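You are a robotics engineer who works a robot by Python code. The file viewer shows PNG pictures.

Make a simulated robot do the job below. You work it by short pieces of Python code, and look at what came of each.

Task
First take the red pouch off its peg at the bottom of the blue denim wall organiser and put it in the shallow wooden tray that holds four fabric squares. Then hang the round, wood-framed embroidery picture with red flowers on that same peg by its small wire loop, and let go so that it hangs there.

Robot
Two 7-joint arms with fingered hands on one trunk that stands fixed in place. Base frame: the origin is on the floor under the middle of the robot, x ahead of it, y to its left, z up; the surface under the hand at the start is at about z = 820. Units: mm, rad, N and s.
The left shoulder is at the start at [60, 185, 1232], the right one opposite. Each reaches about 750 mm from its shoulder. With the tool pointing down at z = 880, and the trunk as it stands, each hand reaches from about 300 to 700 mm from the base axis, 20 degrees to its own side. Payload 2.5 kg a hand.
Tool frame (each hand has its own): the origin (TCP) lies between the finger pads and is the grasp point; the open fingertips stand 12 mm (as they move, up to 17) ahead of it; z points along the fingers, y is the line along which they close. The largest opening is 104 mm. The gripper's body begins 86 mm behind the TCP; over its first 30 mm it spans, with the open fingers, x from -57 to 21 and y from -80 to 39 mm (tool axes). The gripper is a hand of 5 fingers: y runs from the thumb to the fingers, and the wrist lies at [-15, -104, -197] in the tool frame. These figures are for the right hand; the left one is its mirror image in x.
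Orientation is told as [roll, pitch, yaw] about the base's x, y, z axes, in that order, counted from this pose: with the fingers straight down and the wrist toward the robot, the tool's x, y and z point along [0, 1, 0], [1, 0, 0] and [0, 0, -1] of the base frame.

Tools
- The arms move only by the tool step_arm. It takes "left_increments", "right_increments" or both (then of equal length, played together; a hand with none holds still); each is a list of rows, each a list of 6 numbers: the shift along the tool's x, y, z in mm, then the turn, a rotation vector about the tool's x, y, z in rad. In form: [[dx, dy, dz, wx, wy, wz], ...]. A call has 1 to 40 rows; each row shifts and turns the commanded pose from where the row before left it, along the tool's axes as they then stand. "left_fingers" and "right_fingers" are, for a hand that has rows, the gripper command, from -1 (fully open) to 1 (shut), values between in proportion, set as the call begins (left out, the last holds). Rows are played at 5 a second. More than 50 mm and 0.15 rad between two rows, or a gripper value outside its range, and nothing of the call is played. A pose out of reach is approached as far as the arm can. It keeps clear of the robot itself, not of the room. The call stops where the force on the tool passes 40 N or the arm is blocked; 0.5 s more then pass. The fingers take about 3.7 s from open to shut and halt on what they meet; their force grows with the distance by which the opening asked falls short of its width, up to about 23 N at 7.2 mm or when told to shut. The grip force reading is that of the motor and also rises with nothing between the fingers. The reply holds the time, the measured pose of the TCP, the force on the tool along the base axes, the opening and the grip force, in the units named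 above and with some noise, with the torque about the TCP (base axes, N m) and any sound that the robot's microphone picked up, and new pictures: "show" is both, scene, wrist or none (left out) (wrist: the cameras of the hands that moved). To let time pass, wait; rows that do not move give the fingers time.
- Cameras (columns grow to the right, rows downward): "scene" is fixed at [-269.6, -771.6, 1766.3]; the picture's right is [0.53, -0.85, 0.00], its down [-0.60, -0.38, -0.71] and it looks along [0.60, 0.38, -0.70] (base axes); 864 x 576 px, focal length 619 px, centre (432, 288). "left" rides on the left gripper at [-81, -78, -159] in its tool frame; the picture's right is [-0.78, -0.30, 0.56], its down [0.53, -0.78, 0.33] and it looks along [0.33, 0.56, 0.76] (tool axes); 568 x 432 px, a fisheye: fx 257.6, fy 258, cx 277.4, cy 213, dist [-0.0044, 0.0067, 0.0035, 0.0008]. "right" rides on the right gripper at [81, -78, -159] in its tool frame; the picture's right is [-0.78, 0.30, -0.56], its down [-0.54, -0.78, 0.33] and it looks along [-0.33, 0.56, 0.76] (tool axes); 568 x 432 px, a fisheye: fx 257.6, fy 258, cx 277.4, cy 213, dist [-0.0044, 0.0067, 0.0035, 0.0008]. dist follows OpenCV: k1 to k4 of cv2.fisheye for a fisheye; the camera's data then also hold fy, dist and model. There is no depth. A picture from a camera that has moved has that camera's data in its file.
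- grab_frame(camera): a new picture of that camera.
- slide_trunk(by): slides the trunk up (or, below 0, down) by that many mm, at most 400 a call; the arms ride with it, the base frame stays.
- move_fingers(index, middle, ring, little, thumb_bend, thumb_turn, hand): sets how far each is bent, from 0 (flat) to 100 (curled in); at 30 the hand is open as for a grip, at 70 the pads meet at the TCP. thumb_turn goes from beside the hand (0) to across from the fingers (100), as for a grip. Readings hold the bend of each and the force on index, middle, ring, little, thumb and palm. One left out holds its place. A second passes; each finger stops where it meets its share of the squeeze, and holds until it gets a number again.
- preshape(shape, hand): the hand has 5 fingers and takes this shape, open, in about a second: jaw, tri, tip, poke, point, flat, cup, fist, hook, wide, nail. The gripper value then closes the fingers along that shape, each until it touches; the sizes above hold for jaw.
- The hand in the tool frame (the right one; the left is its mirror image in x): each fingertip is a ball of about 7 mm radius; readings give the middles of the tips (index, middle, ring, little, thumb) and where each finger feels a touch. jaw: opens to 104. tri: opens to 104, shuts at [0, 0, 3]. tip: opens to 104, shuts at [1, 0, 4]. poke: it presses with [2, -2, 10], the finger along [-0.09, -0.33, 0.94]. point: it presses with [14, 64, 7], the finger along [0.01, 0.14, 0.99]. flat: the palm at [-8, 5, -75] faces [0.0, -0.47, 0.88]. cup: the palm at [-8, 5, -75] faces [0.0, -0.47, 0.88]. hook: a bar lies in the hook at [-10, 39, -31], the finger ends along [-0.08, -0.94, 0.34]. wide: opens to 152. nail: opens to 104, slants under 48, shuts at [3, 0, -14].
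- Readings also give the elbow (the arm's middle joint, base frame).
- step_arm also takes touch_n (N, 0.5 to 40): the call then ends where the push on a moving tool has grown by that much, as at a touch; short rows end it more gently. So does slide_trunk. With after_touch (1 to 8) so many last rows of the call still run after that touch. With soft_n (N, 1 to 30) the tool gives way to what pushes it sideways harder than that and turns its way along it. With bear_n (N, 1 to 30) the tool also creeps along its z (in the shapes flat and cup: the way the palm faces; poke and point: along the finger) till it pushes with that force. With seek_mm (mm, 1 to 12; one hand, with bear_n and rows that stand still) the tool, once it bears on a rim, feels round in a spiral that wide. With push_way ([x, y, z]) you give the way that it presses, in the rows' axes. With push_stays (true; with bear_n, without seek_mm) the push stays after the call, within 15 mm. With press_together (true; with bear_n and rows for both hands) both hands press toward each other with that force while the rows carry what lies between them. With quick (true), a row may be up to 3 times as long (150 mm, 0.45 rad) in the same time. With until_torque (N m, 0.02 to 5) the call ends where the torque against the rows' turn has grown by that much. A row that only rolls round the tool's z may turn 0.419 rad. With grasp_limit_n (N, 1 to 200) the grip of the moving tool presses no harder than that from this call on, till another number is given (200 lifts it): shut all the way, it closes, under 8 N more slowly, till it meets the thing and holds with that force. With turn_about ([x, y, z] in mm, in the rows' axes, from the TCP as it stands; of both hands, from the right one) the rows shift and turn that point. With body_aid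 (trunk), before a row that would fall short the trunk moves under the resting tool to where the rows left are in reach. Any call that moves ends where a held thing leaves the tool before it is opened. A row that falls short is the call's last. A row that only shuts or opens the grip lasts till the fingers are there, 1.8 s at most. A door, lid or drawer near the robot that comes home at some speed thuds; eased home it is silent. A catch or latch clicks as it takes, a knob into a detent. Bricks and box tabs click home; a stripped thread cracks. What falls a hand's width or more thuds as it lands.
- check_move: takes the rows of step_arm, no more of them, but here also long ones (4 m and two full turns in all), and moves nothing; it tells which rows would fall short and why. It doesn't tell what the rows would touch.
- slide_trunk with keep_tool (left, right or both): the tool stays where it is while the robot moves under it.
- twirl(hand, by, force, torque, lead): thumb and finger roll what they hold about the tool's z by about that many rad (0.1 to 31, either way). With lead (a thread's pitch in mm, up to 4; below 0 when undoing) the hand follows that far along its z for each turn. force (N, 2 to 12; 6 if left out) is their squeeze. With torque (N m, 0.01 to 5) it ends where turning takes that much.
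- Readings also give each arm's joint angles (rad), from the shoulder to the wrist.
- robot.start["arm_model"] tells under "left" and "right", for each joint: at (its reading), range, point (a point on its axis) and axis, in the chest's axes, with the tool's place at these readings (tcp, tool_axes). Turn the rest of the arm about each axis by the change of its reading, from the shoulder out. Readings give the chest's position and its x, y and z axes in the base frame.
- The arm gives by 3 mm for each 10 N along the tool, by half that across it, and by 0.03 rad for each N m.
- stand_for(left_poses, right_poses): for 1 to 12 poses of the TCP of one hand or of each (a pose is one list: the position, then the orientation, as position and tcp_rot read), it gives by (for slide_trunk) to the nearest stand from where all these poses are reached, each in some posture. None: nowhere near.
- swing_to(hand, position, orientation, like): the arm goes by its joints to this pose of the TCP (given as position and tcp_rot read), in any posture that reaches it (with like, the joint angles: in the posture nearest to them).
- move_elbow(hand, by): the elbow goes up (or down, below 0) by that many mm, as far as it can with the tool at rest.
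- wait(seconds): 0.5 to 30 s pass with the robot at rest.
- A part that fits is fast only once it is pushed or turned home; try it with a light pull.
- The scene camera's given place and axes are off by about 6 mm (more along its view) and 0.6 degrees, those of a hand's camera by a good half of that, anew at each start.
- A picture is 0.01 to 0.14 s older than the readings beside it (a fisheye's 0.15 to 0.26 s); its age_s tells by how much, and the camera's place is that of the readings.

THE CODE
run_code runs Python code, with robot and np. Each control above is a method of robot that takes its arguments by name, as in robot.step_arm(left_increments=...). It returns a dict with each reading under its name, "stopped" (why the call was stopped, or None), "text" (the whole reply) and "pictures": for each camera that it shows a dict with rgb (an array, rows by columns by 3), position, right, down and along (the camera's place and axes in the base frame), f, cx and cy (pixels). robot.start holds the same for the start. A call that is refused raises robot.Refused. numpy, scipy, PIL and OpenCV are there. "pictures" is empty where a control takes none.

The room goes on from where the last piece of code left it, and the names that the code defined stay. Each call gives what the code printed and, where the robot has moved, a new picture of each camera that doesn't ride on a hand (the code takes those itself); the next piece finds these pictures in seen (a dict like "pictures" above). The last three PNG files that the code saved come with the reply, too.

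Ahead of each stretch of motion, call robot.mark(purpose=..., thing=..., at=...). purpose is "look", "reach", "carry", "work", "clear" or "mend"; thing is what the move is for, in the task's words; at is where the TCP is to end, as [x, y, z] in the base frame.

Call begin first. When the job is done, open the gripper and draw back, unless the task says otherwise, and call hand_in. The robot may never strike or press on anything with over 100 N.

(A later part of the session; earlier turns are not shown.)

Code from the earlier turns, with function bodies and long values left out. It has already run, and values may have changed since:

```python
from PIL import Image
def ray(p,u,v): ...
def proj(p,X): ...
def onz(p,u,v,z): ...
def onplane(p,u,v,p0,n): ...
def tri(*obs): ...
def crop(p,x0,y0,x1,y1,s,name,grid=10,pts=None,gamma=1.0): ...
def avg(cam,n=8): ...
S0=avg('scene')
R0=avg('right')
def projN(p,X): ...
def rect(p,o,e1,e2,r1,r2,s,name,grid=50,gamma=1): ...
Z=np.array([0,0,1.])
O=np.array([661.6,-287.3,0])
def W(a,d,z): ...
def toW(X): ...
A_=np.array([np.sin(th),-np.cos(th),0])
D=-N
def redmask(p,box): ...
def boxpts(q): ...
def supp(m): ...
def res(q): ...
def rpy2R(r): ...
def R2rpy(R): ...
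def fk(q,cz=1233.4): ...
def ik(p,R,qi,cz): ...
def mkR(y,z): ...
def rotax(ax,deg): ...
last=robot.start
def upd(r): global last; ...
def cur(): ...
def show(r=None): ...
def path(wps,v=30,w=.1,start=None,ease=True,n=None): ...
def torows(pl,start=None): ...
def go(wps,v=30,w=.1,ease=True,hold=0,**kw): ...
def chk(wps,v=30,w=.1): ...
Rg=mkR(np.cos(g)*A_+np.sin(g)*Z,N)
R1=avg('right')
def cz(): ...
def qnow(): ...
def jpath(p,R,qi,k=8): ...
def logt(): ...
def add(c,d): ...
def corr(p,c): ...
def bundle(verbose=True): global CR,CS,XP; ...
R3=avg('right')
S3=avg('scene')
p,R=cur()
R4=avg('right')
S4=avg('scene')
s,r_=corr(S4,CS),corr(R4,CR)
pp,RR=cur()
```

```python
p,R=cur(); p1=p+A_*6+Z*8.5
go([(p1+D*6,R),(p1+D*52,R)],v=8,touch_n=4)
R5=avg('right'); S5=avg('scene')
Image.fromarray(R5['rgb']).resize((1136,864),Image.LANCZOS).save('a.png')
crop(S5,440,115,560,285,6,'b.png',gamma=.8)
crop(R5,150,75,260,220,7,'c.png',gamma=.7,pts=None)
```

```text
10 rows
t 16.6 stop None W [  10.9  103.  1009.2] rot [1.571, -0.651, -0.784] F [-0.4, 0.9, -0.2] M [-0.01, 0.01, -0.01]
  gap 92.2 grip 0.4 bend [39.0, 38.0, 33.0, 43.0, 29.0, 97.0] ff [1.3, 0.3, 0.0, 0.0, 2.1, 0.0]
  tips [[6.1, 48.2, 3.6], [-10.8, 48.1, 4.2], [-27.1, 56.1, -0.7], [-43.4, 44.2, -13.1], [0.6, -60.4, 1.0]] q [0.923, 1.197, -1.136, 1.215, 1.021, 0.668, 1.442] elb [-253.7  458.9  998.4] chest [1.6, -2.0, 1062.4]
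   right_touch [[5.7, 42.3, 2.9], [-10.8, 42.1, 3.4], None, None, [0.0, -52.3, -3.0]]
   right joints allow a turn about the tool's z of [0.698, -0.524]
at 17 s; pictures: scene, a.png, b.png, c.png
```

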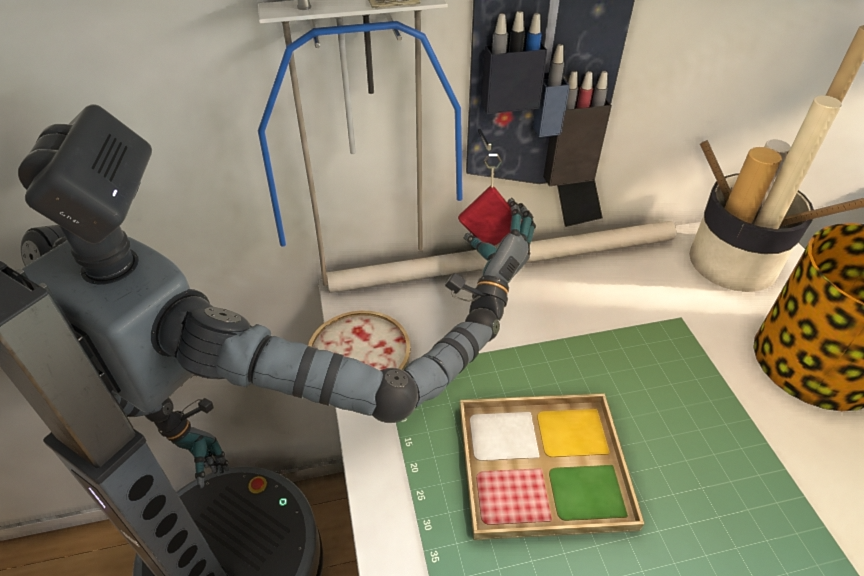

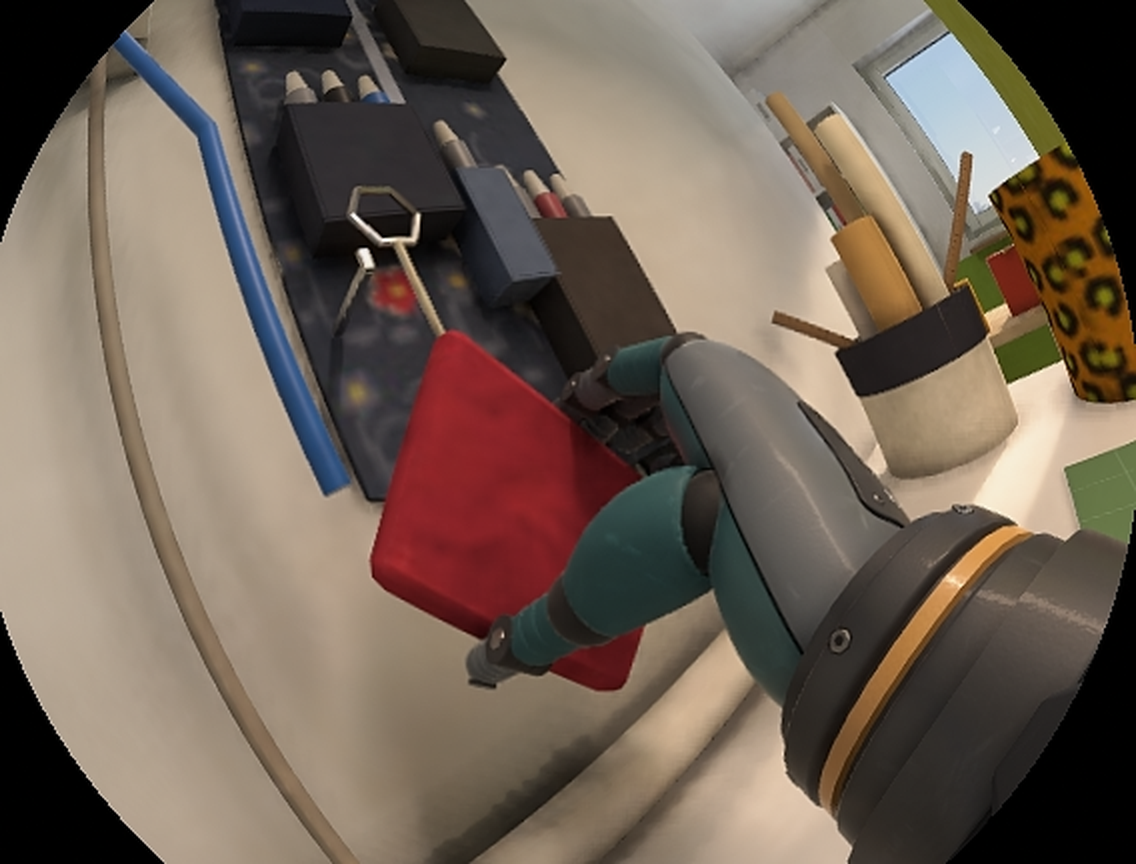

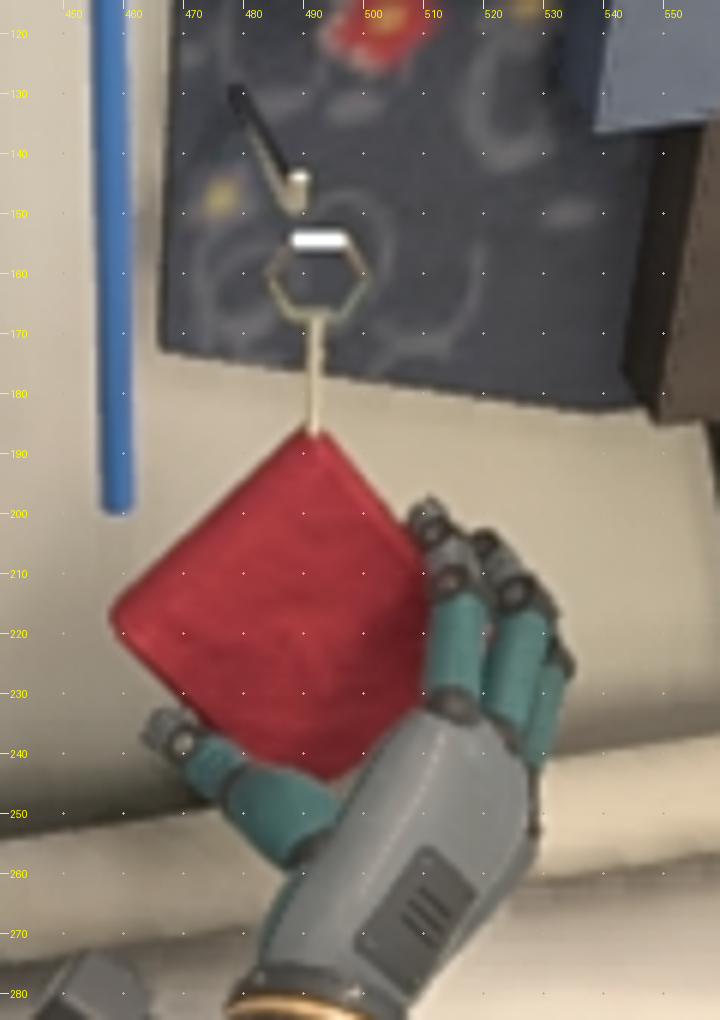

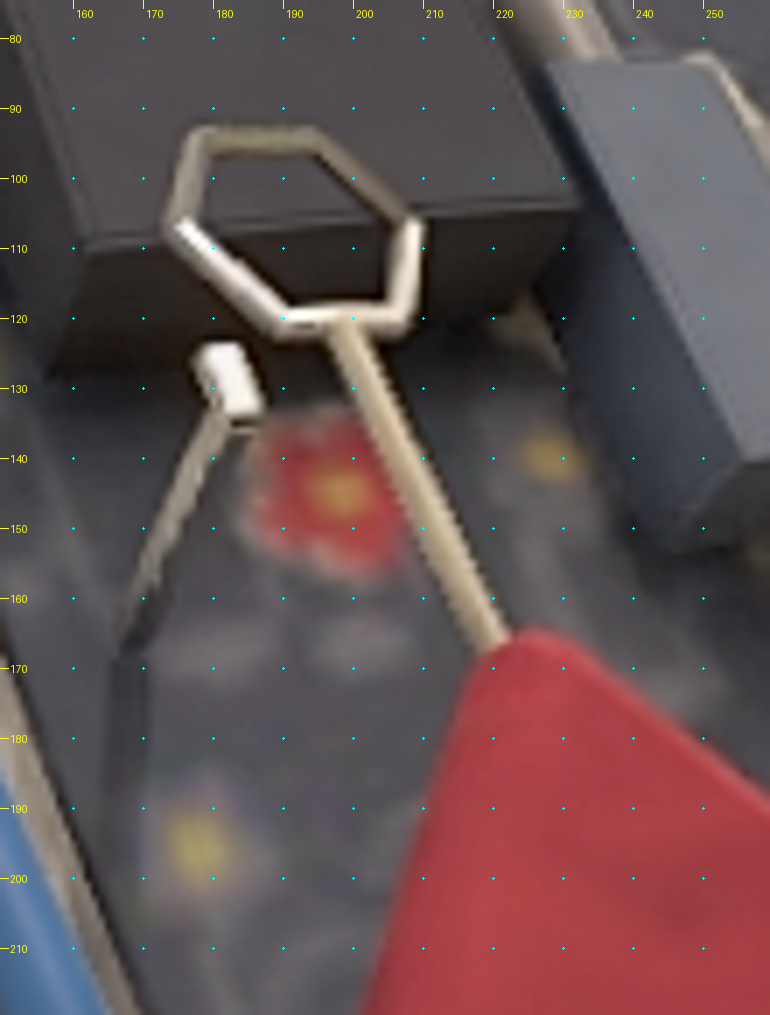

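```python
p,R=cur()
ringT=R.T@(tri((corr(S5,CS),492.7,154.3),(corr(R5,CR),186.3,94))[0]-p); print('ring top in tool',ringT)
go([(p+D*14+Z*3,R)],v=5,right_fingers=-0.05,grasp_limit_n=6)
Rt=mkR(np.cos(np.radians(20))*A_+np.sin(np.radians(20))*D,-Z)
wps=jpath(W(-43,547,885),Rt,[0.94,1.97,-1.35,1.47,1.58,-0.63,0.44])
for p_,R_ in wps: print('ring',toW(p_+R_@ringT))
chk(wps+[(W(-43,547,836),Rt)])
R6=avg('right',3)
Image.fromarray(R6['rgb']).resize((1136,864),Image.LANCZOS).save('a.png')
```

```text
ring top in tool [128.033  82.765  -6.463]
4 rows
t 17.9 stop None W [  10.9  115.1 1011.6] rot [1.571, -0.651, -0.784] F [-0.1, -0.7, -1.0] M [-0.01, 0.01, -0.05]
  gap 88.8 grip 5.7 bend [38.0, 38.0, 36.0, 43.0, 33.0, 98.0] ff [2.5, 1.7, 0.1, 0.1, 4.6, 0.1]
  tips [[6.1, 48.2, 3.6], [-10.8, 48.1, 4.2], [-26.9, 50.7, 1.1], [-43.4, 44.2, -13.1], [-0.3, -57.4, 3.1]] q [0.909, 1.239, -1.136, 1.234, 1.023, 0.686, 1.461] elb [-258.3  465.9 1002.8] chest [1.5, -2.0, 1062.4]
   right_touch [[6.2, 42.2, 1.7], [-11.5, 42.4, 4.0], None, None, [0.1, -48.6, -2.7]]
   right joints allow a turn about the tool's z of [0.698, -0.698]
q goal [ 0.878  2.094 -1.219  1.613  1.372 -0.84   0.932] 0.0
  tcp [ 39.1 150.6 990.2] wrist [-65.8 345.1 955.2] elbow [-267.3  488.1 1021.4] cam [ -91.2  286.2 1040.6]
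  tcp [ 61.7 195.2 965. ] wrist [-69.5 376.4 972.3] elbow [-278.2  508.7 1038.3] cam [ -80.4  300.5 1046.6]
  tcp [ 74.2 247.8 940.8] wrist [-76.1 406.1 990. ] elbow [-291.5  527.3 1055.9] cam [ -71.4  317.7 1049.6]
  tcp [ 75.4 306.4 919.2] wrist [ -85.4  434.1 1008.1] elbow [-307.   543.8 1073.7] cam [ -65.2  338.2 1050.3]
  tcp [ 64.2 368.4 901.8] wrist [ -97.2  460.3 1026.7] elbow [-324.5  558.  1091.6] cam [ -62.9  361.7 1049.2]
  tcp [ 40.3 431.2 889.7] wrist [-111.4  484.3 1045.3] elbow [-343.8  569.7 1109.5] cam [ -65.6  387.9 1047.3]
  tcp [  4.3 491.7 883.9] wrist [-127.8  506.  1063.9] elbow [-364.8  578.8 1127. ] cam [ -74.   415.8 1045.3]
ring [  39.1  128.7 1138.5]
ring [  75.9  147.1 1107. ]
ring [ 106.5  177.4 1070.7]
ring [ 127.9  218.9 1031.7]
ring [137.5 270.1 992.2]
ring [133.3 328.7 954.3]
ring [113.8 391.6 920.1]
ring [ 78.6 455.  891.5]
26 every row is in reach
right fingertips at the last pose, as now bent (base frame): [[269.0, -686.0, 833.0], [254.0, -693.0, 833.0], [241.0, -703.0, 836.0], [223.0, -703.0, 849.0], [220.0, -593.0, 833.0]]
at 18 s; pictures: scene, a.png
```

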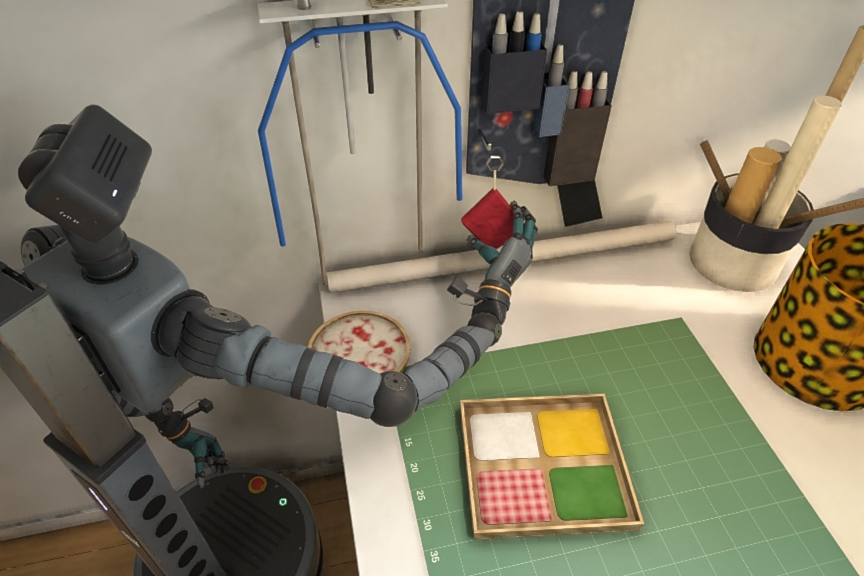

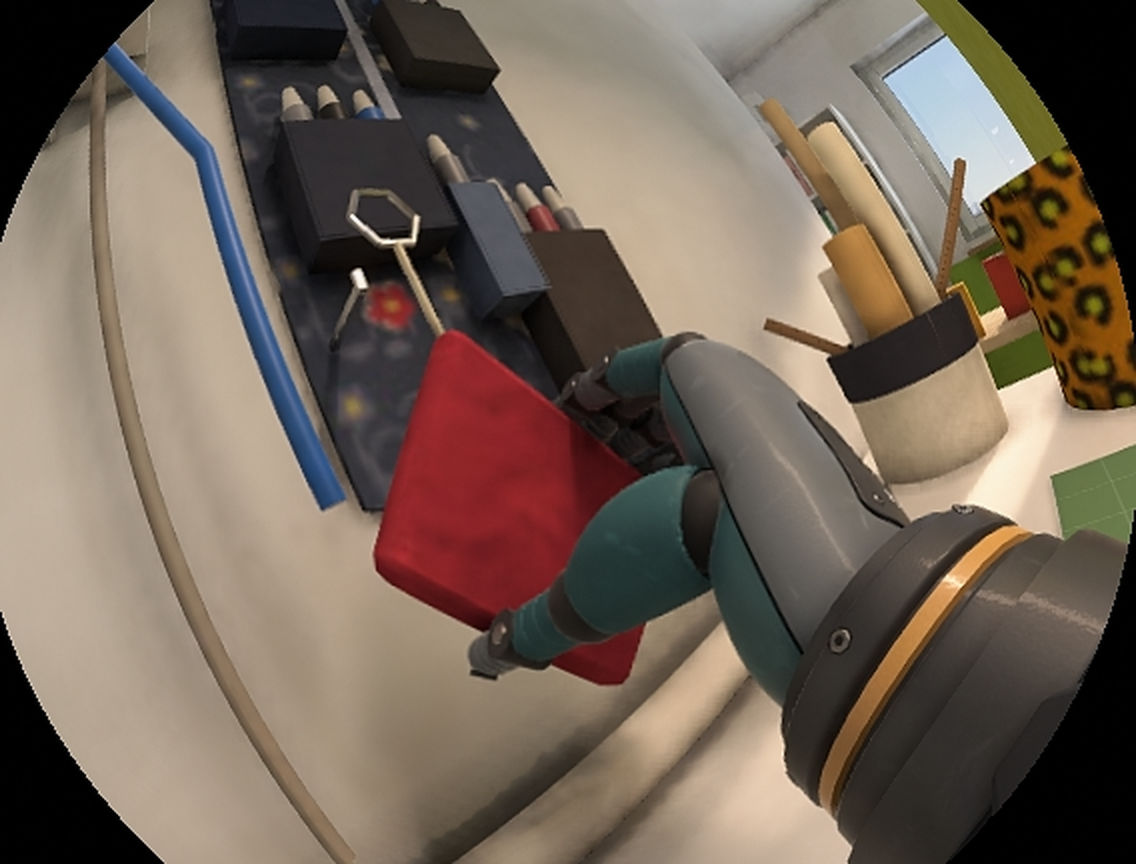

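```python
lift=[6,14,24,32,36,32,20,0]; side=[-14,-28,-38,-40,-36,-26,-13,0]
wp2=[(p_+Z*l+A_*s_,R_) for (p_,R_),l,s_ in zip(wps,lift,side)]
cor=np.array([[-62,-55,12],[-58,50,12],[55,-55,12],[128,83,0]])
for p_,R_ in wp2: print(toW(p_),min((p_+cor@R_.T)[:,2]).round())
rows=torows(path(wp2)); t=robot.check_move(right_increments=rows)['text']; print(t)
if t.startswith('every'):
    go(wp2,right_fingers=0.05,grasp_limit_n=6)
    R7=avg('right'); S7=avg('scene')
    Image.fromarray(R7['rgb']).resize((1136,864),Image.LANCZOS).save('a.png')
    crop(S7,440,360,660,550,5,'b.png')
```

```text
[ 27.2 150.5 993.5] 910.0
[ 35.5 195.1 976.7] 896.0
[ 37.7 247.7 962.9] 888.0
[ 36.6 306.3 949.7] 883.0
[ 29.1 368.4 936.6] 881.0
[ 14.9 431.2 920.9] 878.0
[ -8.4 491.7 903.5] 876.0
[-43. 547. 885.] 873.0
every row is in reach
right fingertips at the last pose, as now bent (base frame): [[269.0, -686.0, 882.0], [254.0, -693.0, 881.0], [241.0, -703.0, 884.0], [223.0, -703.0, 898.0], [219.0, -593.0, 882.0]]
24 rows
t 23.3 stop None W [-43.6 550.1 885.5] rot [-0.002, 0.003, -1.134] F [0.1, 0.2, -0.1] M [-0.01, 0.04, 0.02]
  gap 88.7 grip 6.1 bend [39.0, 40.0, 35.0, 45.0, 33.0, 98.0] ff [2.0, 1.2, 0.0, 0.1, 3.0, 0.0]
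  tips [[6.1, 46.8, 3.7], [-10.3, 46.1, 4.2], [-27.0, 52.9, 0.7], [-43.6, 43.4, -13.9], [-0.1, -54.0, 3.0]] q [-0.068, 2.381, -1.108, 1.623, 2.34, -0.199, 0.562] elb [-341.   478.9 1245.1] chest [1.3, -1.4, 1062.4]
   right_touch [[6.4, 40.9, 2.1], [-10.6, 40.1, 5.8], None, None, [0.4, -46.2, -3.8]]
   right joints allow a turn about the tool's z of [1.92, -1.396]
at 23 s; pictures: scene, a.png, b.png
```

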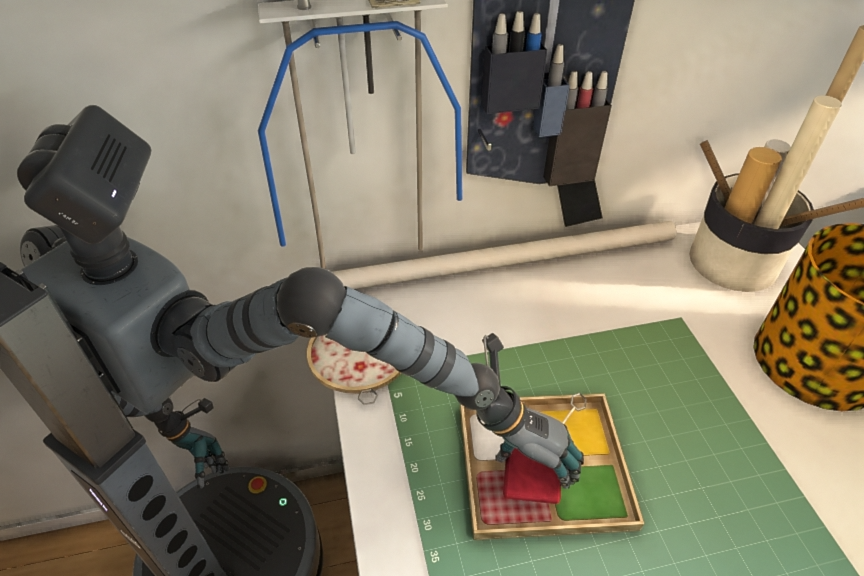

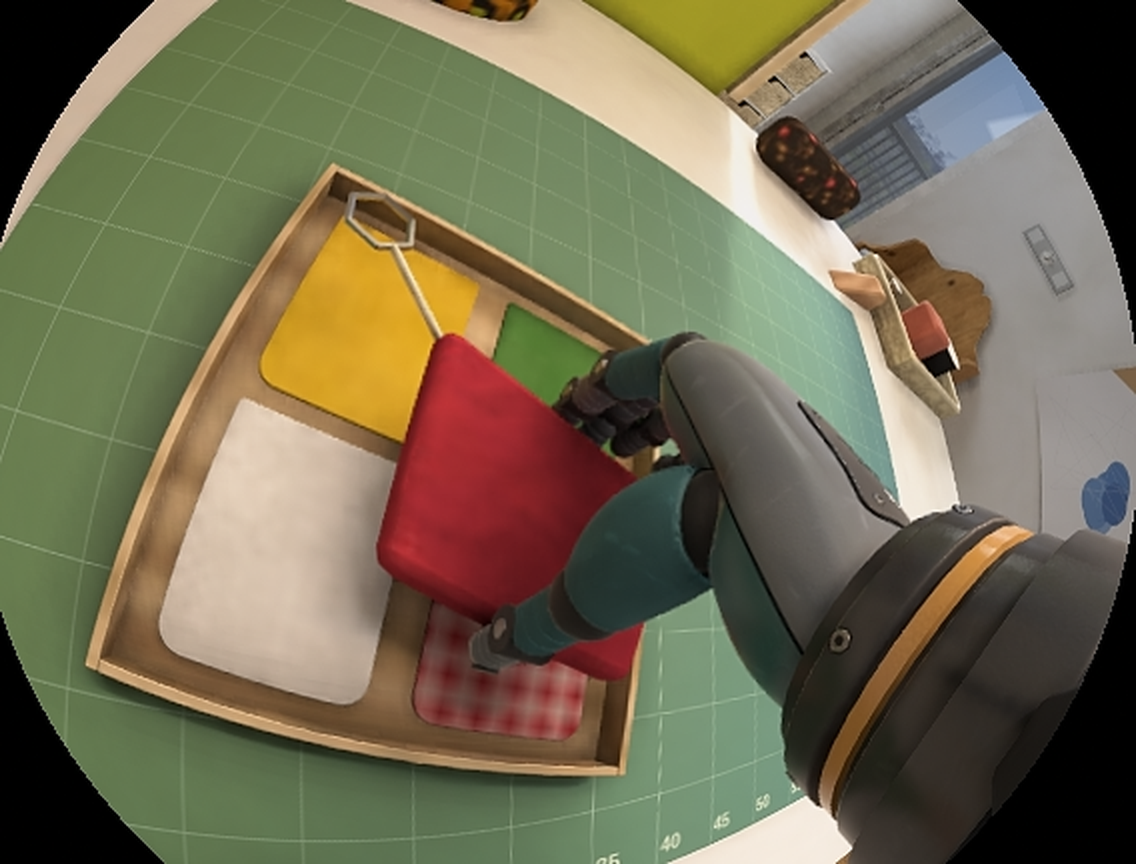

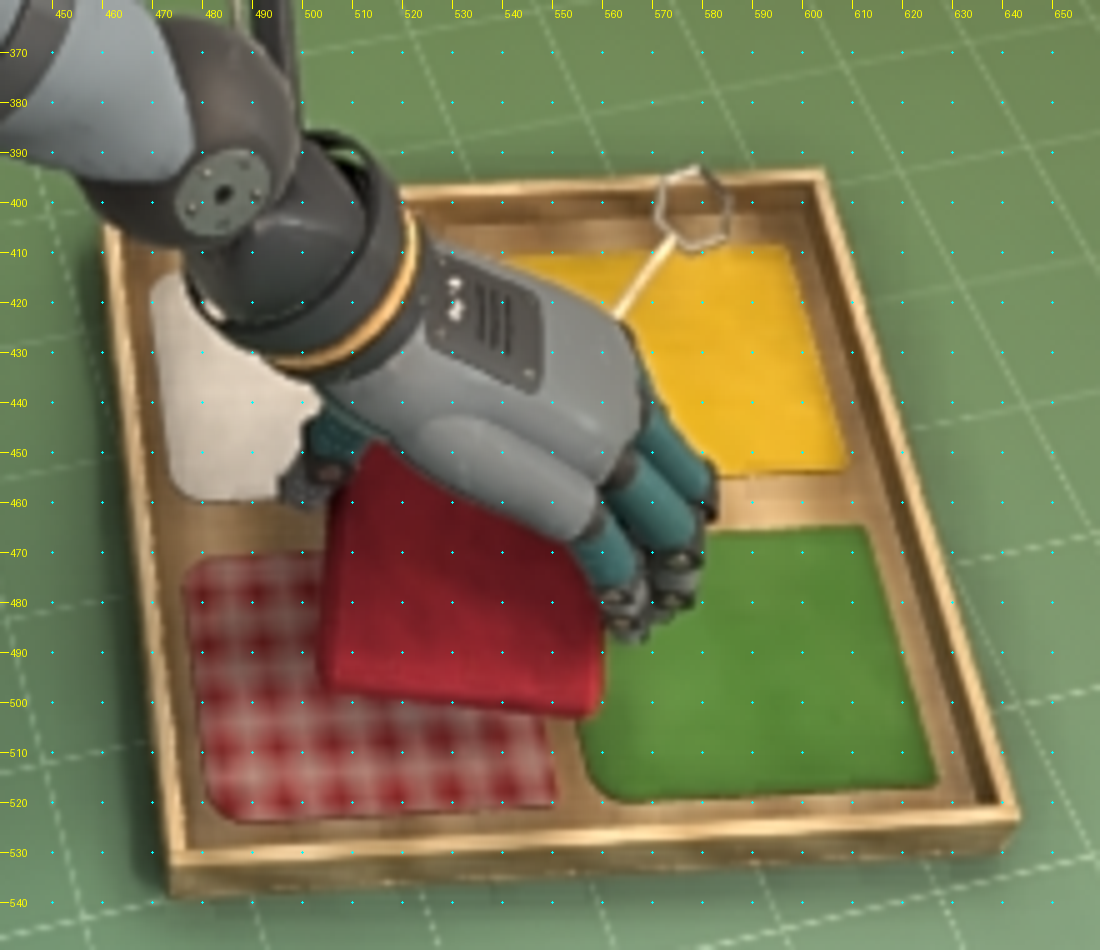

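```python
s,r_=corr(S7,CS),corr(R7,CR)
for a,b in[((609,453.5),(239.5,143.5)),((612.5,464.5),(255,151.5)),((604.3,393.5),(166.5,81.5))]:
    X,e=tri((s,*a),(r_,*b)); print(toW(X),e)
go([(W(-42,542,858),Rt),(W(-42,541,832),Rt)],v=9,touch_n=1.5)
R8=avg('right',3)
Image.fromarray(R8['rgb']).resize((1136,864),Image.LANCZOS).save('a.png')
```

```text
[ 99.1 537.3 828.9] [1.1, 1.1]
[ 95.8 558.  829.7] [1.3, 1.3]
[133.9 432.3 846. ] [1.0, 1.0]
8 rows
t 25.9 stop stopped in row 7 (right hand): the force on the tool changed by as much as was asked; the commanded pose now lies on the row's line, as far along as the tool got W [-42.1 539.6 847. ] rot [-0.003, -0.002, -1.133] F [0.1, 0.1, -0.7] M [0.03, -0.01, -0.02]
  gap 88.6 grip 6.5 bend [39.0, 40.0, 35.0, 45.0, 33.0, 98.0] ff [2.1, 1.2, 0.0, 0.1, 3.4, 0.0]
  tips [[6.1, 46.8, 3.7], [-10.3, 46.1, 4.2], [-27.0, 52.9, 0.7], [-43.6, 43.4, -13.9], [-0.1, -54.0, 3.0]] q [-0.258, 2.344, -1.072, 1.641, 2.346, -0.042, 0.654] elb [-315.2  457.6 1230.6] chest [1.5, -1.2, 1062.4]
   right_touch [[6.8, 41.0, 1.9], [-11.3, 40.5, 5.9], None, None, [-0.7, -45.9, -3.7]]
   right joints allow a turn about the tool's z of [1.745, -1.571]
   stopped in row 7 (right hand) the force on the tool changed by as much as was asked; the commanded pose now lies on the row's line, as far along as the tool got
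at 26 s; pictures: scene, a.png
```

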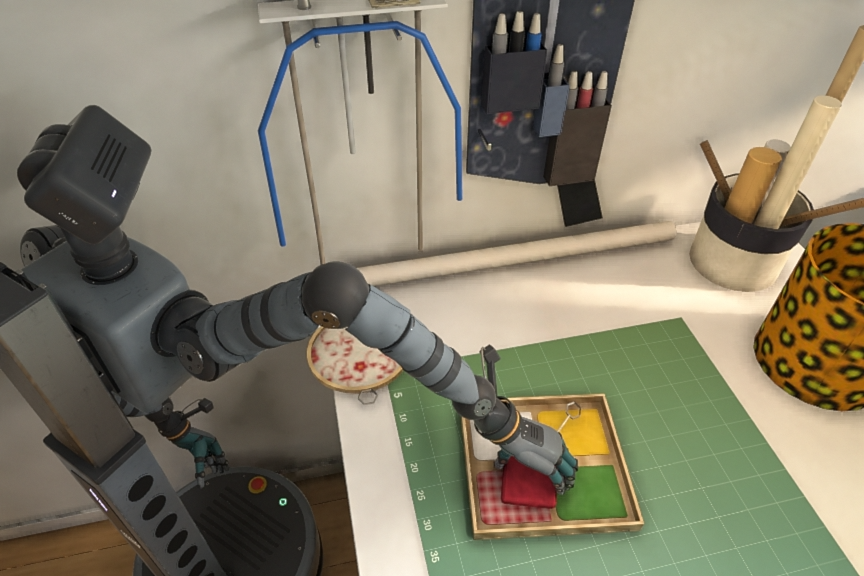

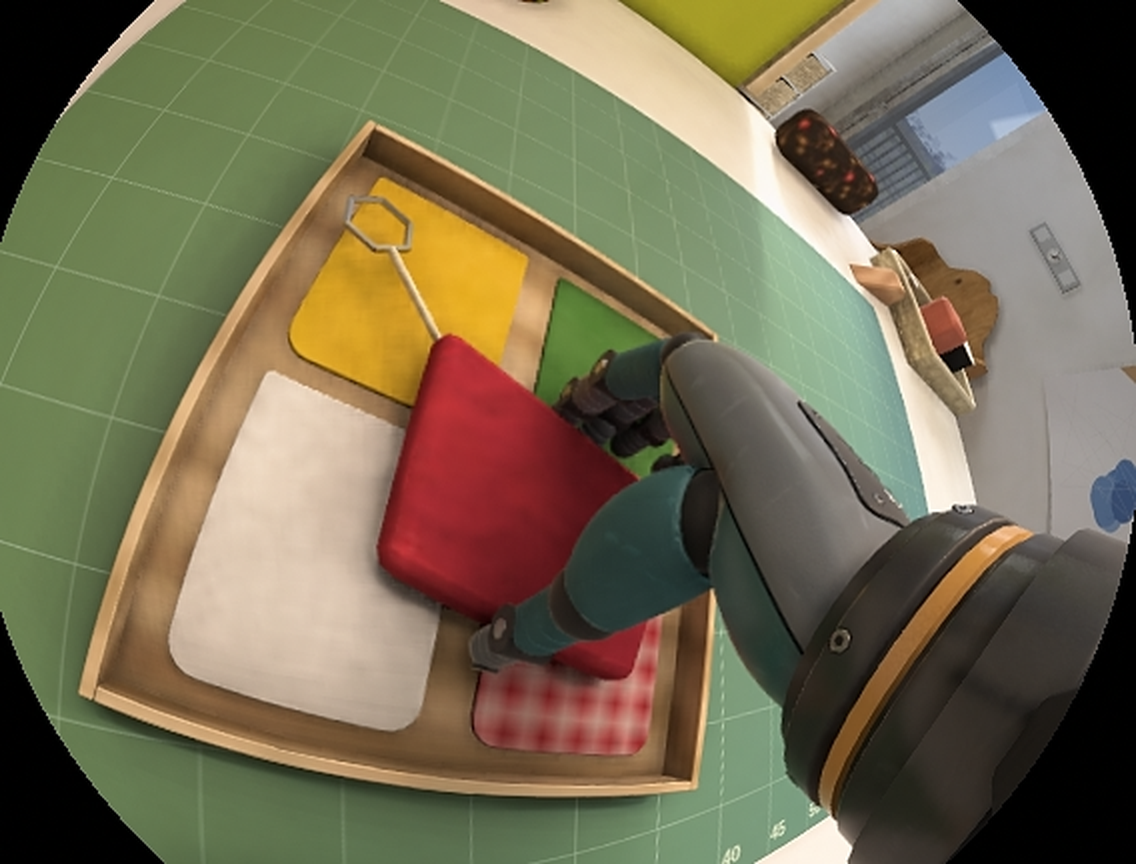

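```python
go([(W(-42,540,842),Rt)],v=4)
robot.mark(purpose='clear',thing='red pouch',at=[float(x) for x in W(-42,540,900)])
upd(robot.step_arm(right_increments=[[0]*6],right_fingers=-0.7)); show()
for nm,p_,c in[('a',S0,CS),('b',R1,CR),('c',R0,CR)]:
    rect(corr(p_,c),O+Z*833,A_,D,(-395,-165),(100,360),4,nm+'.png',grid=20)
```

```text
2 rows
t 26.6 stop None W [-40.5 539.7 843.6] rot [0.006, 0.002, -1.133] F [0.1, -0.1, 4.8] M [0.12, 0.14, 0.0]
  gap 88.0 grip 6.1 bend [40.0, 40.0, 35.0, 44.0, 33.0, 98.0] ff [2.7, 1.0, 0.0, 1.2, 4.7, 0.0]
  tips [[6.0, 46.1, 4.2], [-10.3, 46.1, 4.2], [-27.0, 52.9, 0.7], [-43.6, 43.4, -13.9], [-0.1, -54.7, 3.4]] q [-0.25, 2.328, -1.068, 1.63, 2.342, -0.049, 0.651] elb [-316.4  463.4 1229.4] chest [1.4, -2.2, 1063.3]
   right_touch [[6.5, 41.4, -0.3], [-10.8, 39.4, 3.2], None, [-42.2, 40.1, -9.1], [-0.3, -46.9, -5.0]]
   right joints allow a turn about the tool's z of [1.745, -1.571]
t 28.8 stop None W [-40.1 539.7 843.9] rot [0.006, -0.002, -1.132] F [-0.8, 0.2, -0.4] M [0.03, 0.07, -0.01]
  gap 129.0 grip 0.1 bend [23.0, 23.0, 22.0, 15.0, 0.0, 100.0] ff [0.1, 0.0, 0.0, 0.0, 0.0, 0.0]
  tips [[6.1, 72.4, -5.4], [-10.9, 72.1, -5.1], [-28.1, 71.9, -7.7], [-42.7, 67.4, -27.2], [-0.3, -71.2, -6.1]] q [-0.251, 2.332, -1.07, 1.634, 2.342, -0.044, 0.654] elb [-314.2  461.2 1228.6] chest [1.1, -2.3, 1062.9]
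   right_mean force [-0.19, -0.17, -0.22]
   right joints allow a turn about the tool's z of [1.745, -1.571]
at 29 s; pictures: scene, a.png, b.png, c.png
```

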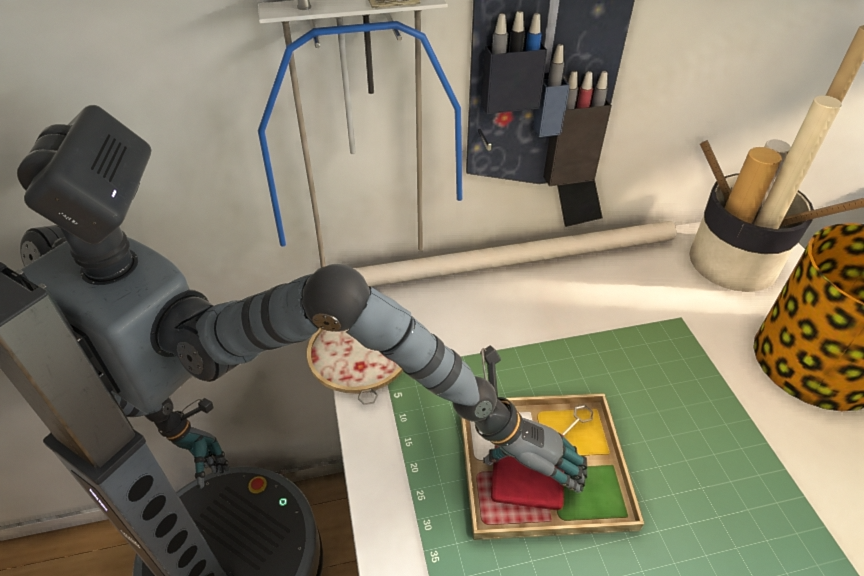

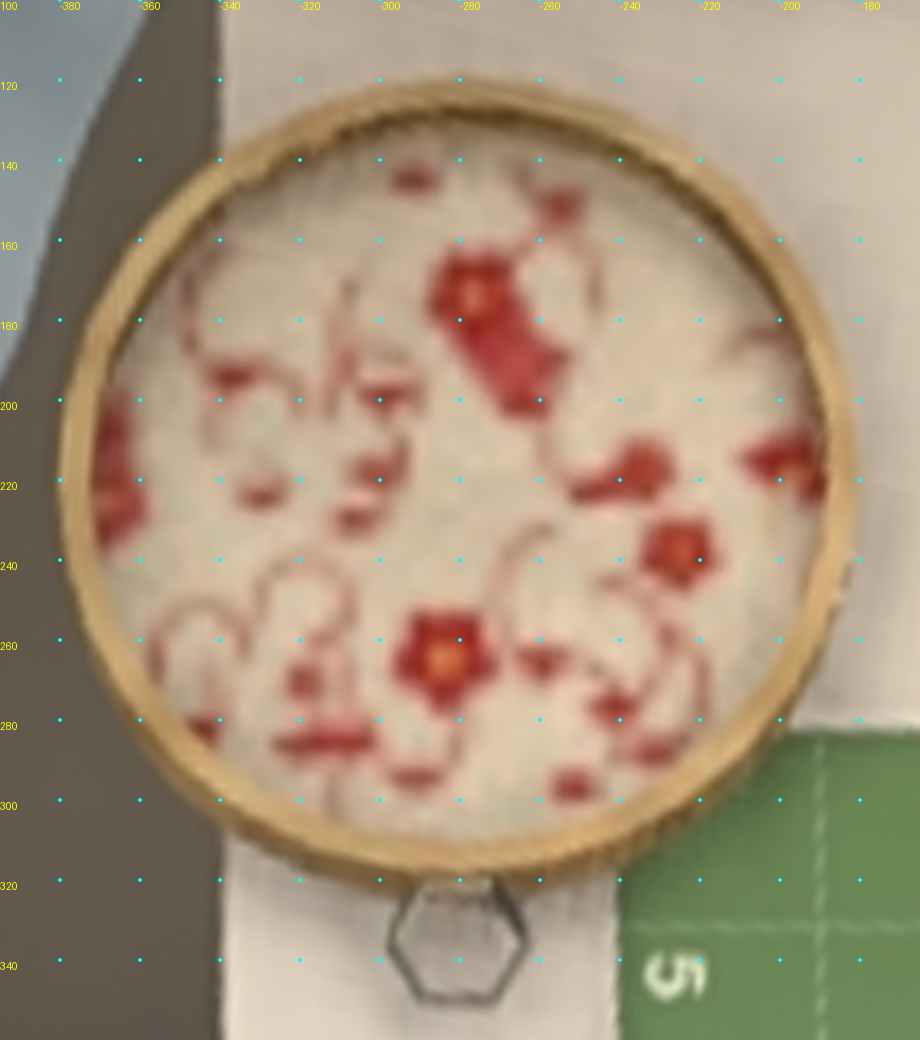

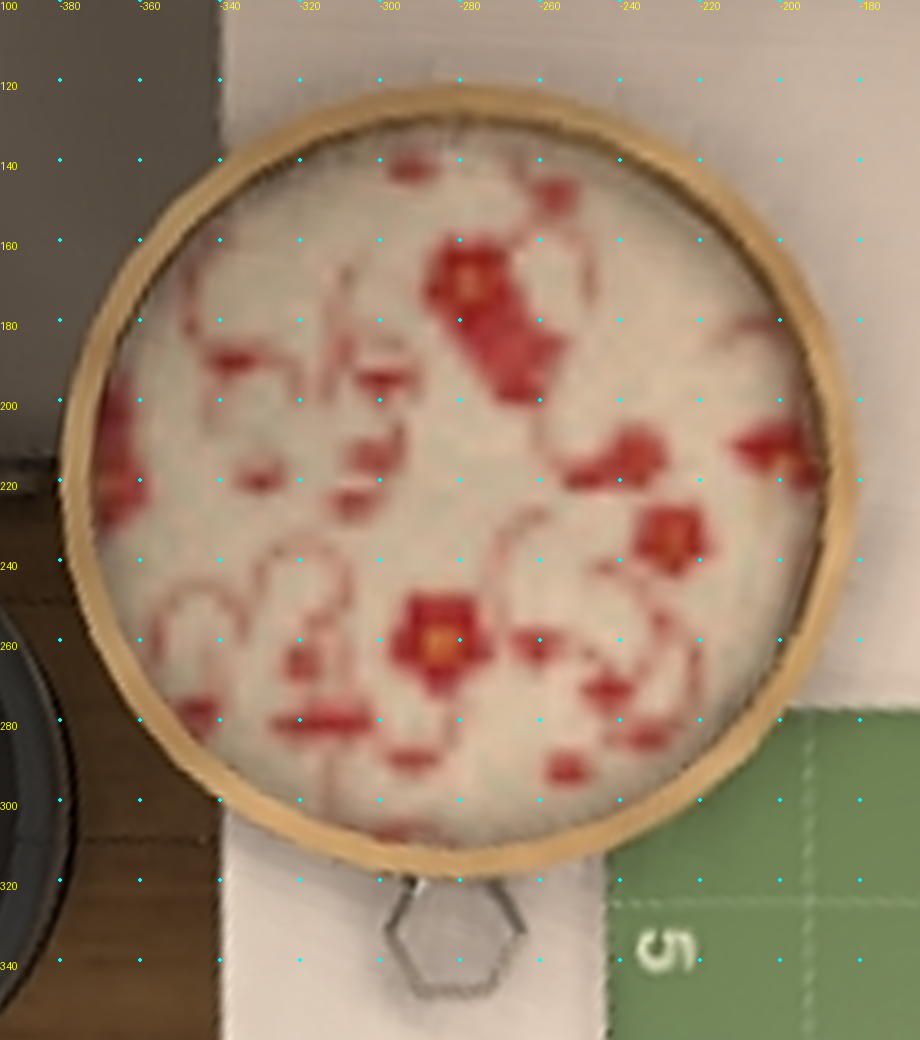

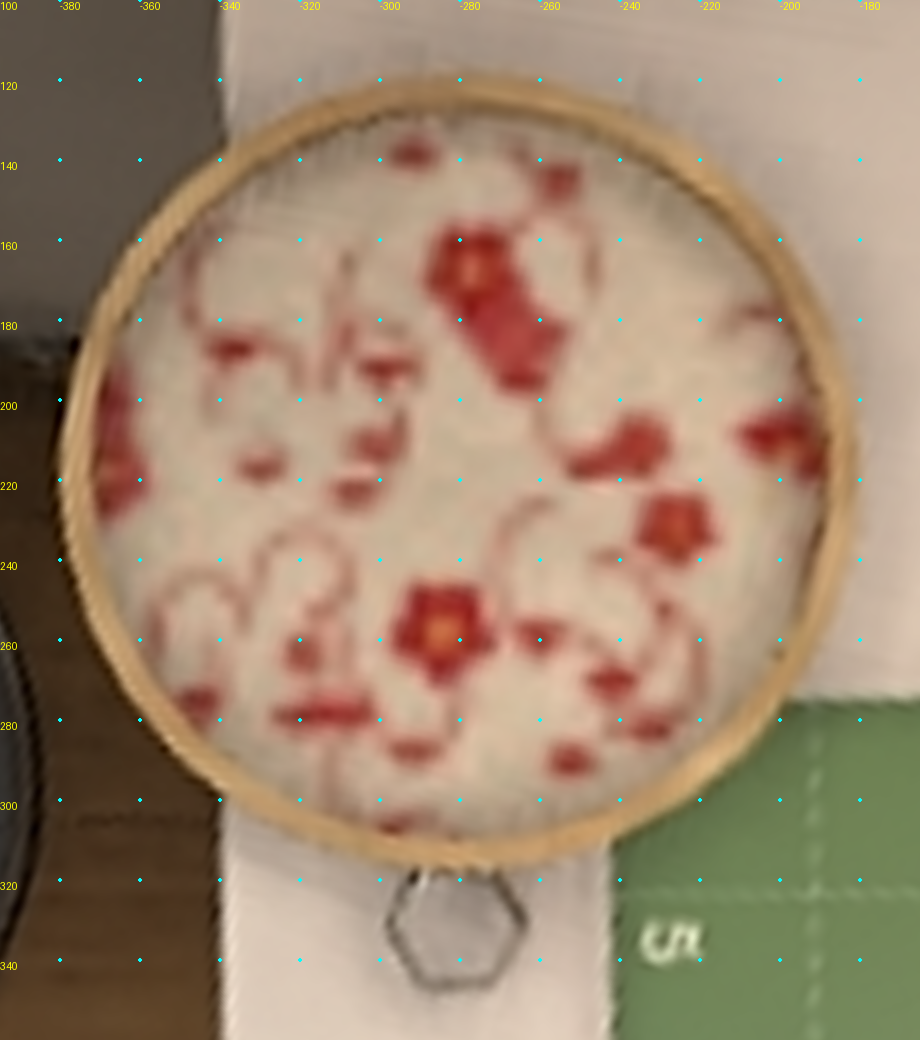

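```python
HC=W(-280.3,218.5,826)
def pickR(phi,gam):
    ph,g=np.radians(phi),np.radians(gam); er=-np.cos(ph)*A_+np.sin(ph)*D
    return er,mkR(np.cos(g)*er-np.sin(g)*Z,-np.sin(g)*er-np.cos(g)*Z)
import io,contextlib
for phi in(-20,0,15):
    er,Rp=pickR(phi,20); pp=HC+er*85
    for qi in([0.6,1.6,-1.0,2.3,1.8,-1.3,-1.0],[0.99,1.07,-0.99,2.43,1.73,-1.65,-1.05]):
        b=io.StringIO()
        with contextlib.redirect_stdout(b): w_=jpath(pp+Z*50,Rp,qi)
        print('phi',phi,b.getvalue() if phi==-20 else b.getvalue().split('\n')[0])
        chk(w_+[(pp,Rp)],v=40,w=.14)
```

```text
phi -20 q goal [ 1.155  1.045 -0.941  2.345  1.813 -1.681 -0.72 ] 0.0
  tcp [-115.7  484.4  780. ] wrist [-162.5  501.1  998.2] elbow [-318.9  501.9 1200.5] cam [-129.6  407.7  958.5]
  tcp [-186.1  409.5  746.1] wrist [-175.   463.3  963. ] elbow [-319.6  529.6 1163.3] cam [-176.8  360.5  934.3]
  tcp [-250.2  335.5  743.9] wrist [-186.2  410.2  945. ] elbow [-314.8  542.7 1122. ] cam [-227.2  312.1  935.9]
  tcp [-304.5  277.8  763.1] wrist [-199.6  350.   947. ] elbow [-304.4  540.6 1081.6] cam [-276.8  276.9  955.8]
  tcp [-344.8  240.6  790.8] wrist [-218.5  291.1  968.4] elbow [-289.2  524.  1047. ] cam [-319.7  260.6  982.9]
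  tcp [-367.4  219.3  818.7] wrist [-245.5  240.9 1005.1] elbow [-271.3  494.8 1022.3] cam [-350.4  260.  1008.4]
  tcp [-371.3  204.9  845.5] wrist [-281.7  204.9 1050.5] elbow [-253.2  455.9 1010.8] cam [-366.4  266.5 1030.2]

35 every row is in reach
right fingertips at the last pose, as now bent (base frame): [[240.0, -106.0, 803.0], [256.0, -99.0, 803.0], [271.0, -90.0, 806.0], [283.0, -82.0, 826.0], [302.0, -226.0, 854.0]]
phi -20 q goal [ 1.141  1.039 -0.924  2.345  1.81  -1.691 -0.718] 0.0
  tcp [-115.9  483.9  779.7] wrist [-162.4  500.7  997.9] elbow [-318.7  501.8 1200.3] cam [-129.6  407.2  958.2]
  tcp [-186.6  408.8  745.8] wrist [-174.9  462.6  962.6] elbow [-319.2  529.4 1163. ] cam [-177.   359.8  934. ]
  tcp [-251.   335.   743.8] wrist [-186.2  409.3  944.7] elbow [-314.4  542.4 1121.6] cam [-227.5  311.4  935.7]
  tcp [-305.4  277.6  763.1] wrist [-199.7  349.1  946.8] elbow [-304.   540.3 1081. ] cam [-277.1  276.3  955.7]
  tcp [-345.5  240.7  790.8] wrist [-218.7  290.3  968.3] elbow [-289.   523.6 1046.2] cam [-320.   260.2  982.9]
  tcp [-367.8  219.6  818.6] wrist [-245.7  240.3 1005. ] elbow [-271.2  494.3 1021.2] cam [-350.6  259.8 1008.4]
  tcp [-371.5  205.1  845.4] wrist [-281.9  204.6 1050.5] elbow [-253.3  455.4 1009.1] cam [-366.4  266.4 1030.2]

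35 every row is in reach
right fingertips at the last pose, as now bent (base frame): [[240.0, -105.0, 803.0], [256.0, -99.0, 802.0], [271.0, -90.0, 806.0], [283.0, -82.0, 825.0], [302.0, -225.0, 854.0]]
phi 0 q goal [ 1.121  1.106 -0.9    2.422  1.905 -1.745 -1.03 ] 0.0
37 every row is in reach
right fingertips at the last pose, as now bent (base frame): [[197.0, -138.0, 803.0], [210.0, -126.0, 802.0], [221.0, -113.0, 806.0], [230.0, -101.0, 825.0], [297.0, -230.0, 854.0]]
phi 0 q goal [ 1.118  1.105 -0.897  2.422  1.905 -1.746 -1.03 ] 0.0
37 every row is in reach
right fingertips at the last pose, as now bent (base frame): [[198.0, -138.0, 803.0], [210.0, -126.0, 802.0], [221.0, -113.0, 806.0], [230.0, -101.0, 825.0], [297.0, -229.0, 854.0]]
phi 15 q goal [ 1.083  1.171 -0.857  2.468  1.958 -1.804 -1.294] 0.0
39 every row is in reach
right fingertips at the last pose, as now bent (base frame): [[174.0, -171.0, 803.0], [183.0, -156.0, 802.0], [190.0, -141.0, 806.0], [196.0, -126.0, 825.0], [294.0, -234.0, 853.0]]
phi 15 q goal [ 1.093  1.174 -0.869  2.468  1.959 -1.799 -1.296] 0.0
39 every row is in reach
right fingertips at the last pose, as now bent (base frame): [[174.0, -171.0, 803.0], [183.0, -156.0, 802.0], [190.0, -141.0, 806.0], [195.0, -127.0, 825.0], [294.0, -234.0, 854.0]]
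at 29 s; pictures: scene
```

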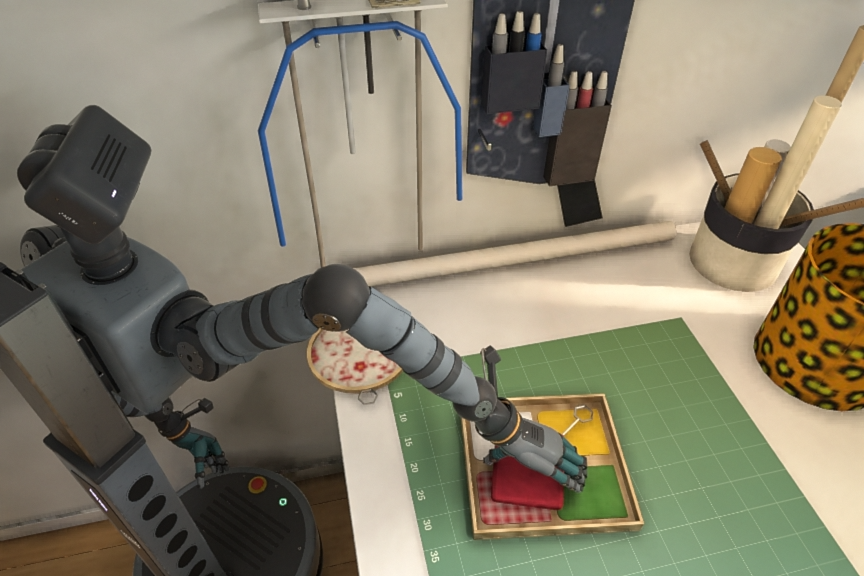

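```python
PHI=-8
er,Rp=pickR(PHI,20); pre=HC+er*82+Z*48
p,R=cur(); up=(W(-48,532,895),R)
def yawR(yaw,gam):
    e=np.array([np.cos(np.radians(yaw)),np.sin(np.radians(yaw)),0]); g=np.radians(gam)
    return mkR(np.cos(g)*e-np.sin(g)*Z,-np.sin(g)*e-np.cos(g)*Z)
w_=[]
for s_ in(.2,.4,.6,.8):
    w_.append((up[0]*(1-s_)+pre*s_+Z*20*np.sin(np.pi*s_),yawR(-65+(200+PHI)*s_,20*s_**2)))
w_.append((pre,Rp))
rows=torows(path([up]+w_+[(pre-Z*48,Rp)],45,.14)); t=robot.check_move(right_increments=rows)['text']; print(len(rows),t)
if t.startswith('every'):
    robot.mark(purpose='clear',thing='red pouch',at=[float(x) for x in up[0]])
    go([up],v=22)
    R9=avg('right',3); Image.fromarray(R9['rgb']).resize((1136,864),Image.LANCZOS).save('a.png')
    robot.mark(purpose='reach',thing='embroidery picture',at=[float(x) for x in pre-Z*48])
    go(w_,v=40,w=.135,right_fingers=0.45,grasp_limit_n=20); logt()
    R10=avg('right'); Image.fromarray(R10['rgb']).resize((1136,864),Image.LANCZOS).save('b.png')
```

```text
33 every row is in reach
right fingertips at the last pose, as now bent (base frame): [[215.0, -126.0, 803.0], [228.0, -116.0, 802.0], [241.0, -104.0, 806.0], [252.0, -93.0, 825.0], [300.0, -230.0, 854.0]]
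3 rows
t 30.3 stop None W [-49.1 531.2 892.2] rot [0.006, -0.001, -1.132] F [-0.3, 0.3, -0.5] M [-0.01, -0.02, 0.03]
  gap 128.8 grip 0.0 bend [23.0, 23.0, 22.0, 15.0, 0.0, 100.0] ff [0.1, 0.0, 0.0, 0.1, 0.1, 0.0]
  tips [[6.1, 72.4, -5.4], [-10.9, 72.1, -5.1], [-28.1, 71.9, -7.7], [-42.7, 67.4, -27.2], [-0.3, -71.2, -6.1]] q [-0.094, 2.44, -1.087, 1.689, 2.321, -0.176, 0.632] elb [-346.4  464.9 1255.2] chest [1.0, -2.2, 1062.9]
   right joints allow a turn about the tool's z of [1.92, -1.571]
32 rows
t 37.0 stop None W [-360.1  206.8  874.5] rot [-0.002, 0.345, 2.21] F [-0.1, -0.4, 0.2] M [0.03, 0.02, -0.01]
  gap 41.7 grip 0.1 bend [54.0, 54.0, 54.0, 54.0, 53.0, 100.0] ff [0.0, 0.0, 0.1, 0.0, 0.1, 0.0]
  tips [[6.3, 27.1, 4.1], [-11.2, 28.5, 4.0], [-27.7, 27.8, 0.4], [-41.3, 29.9, -12.1], [-0.1, -27.7, 2.6]] q [1.03, 1.04, -0.803, 2.379, 1.841, -1.778, -0.897] elb [-242.5  417.8  998.4] chest [2.1, -0.5, 1063.8]
   right joints allow a turn about the tool's z of [0.349, -2.618]
at 37 s; pictures: scene, a.png, b.png
```

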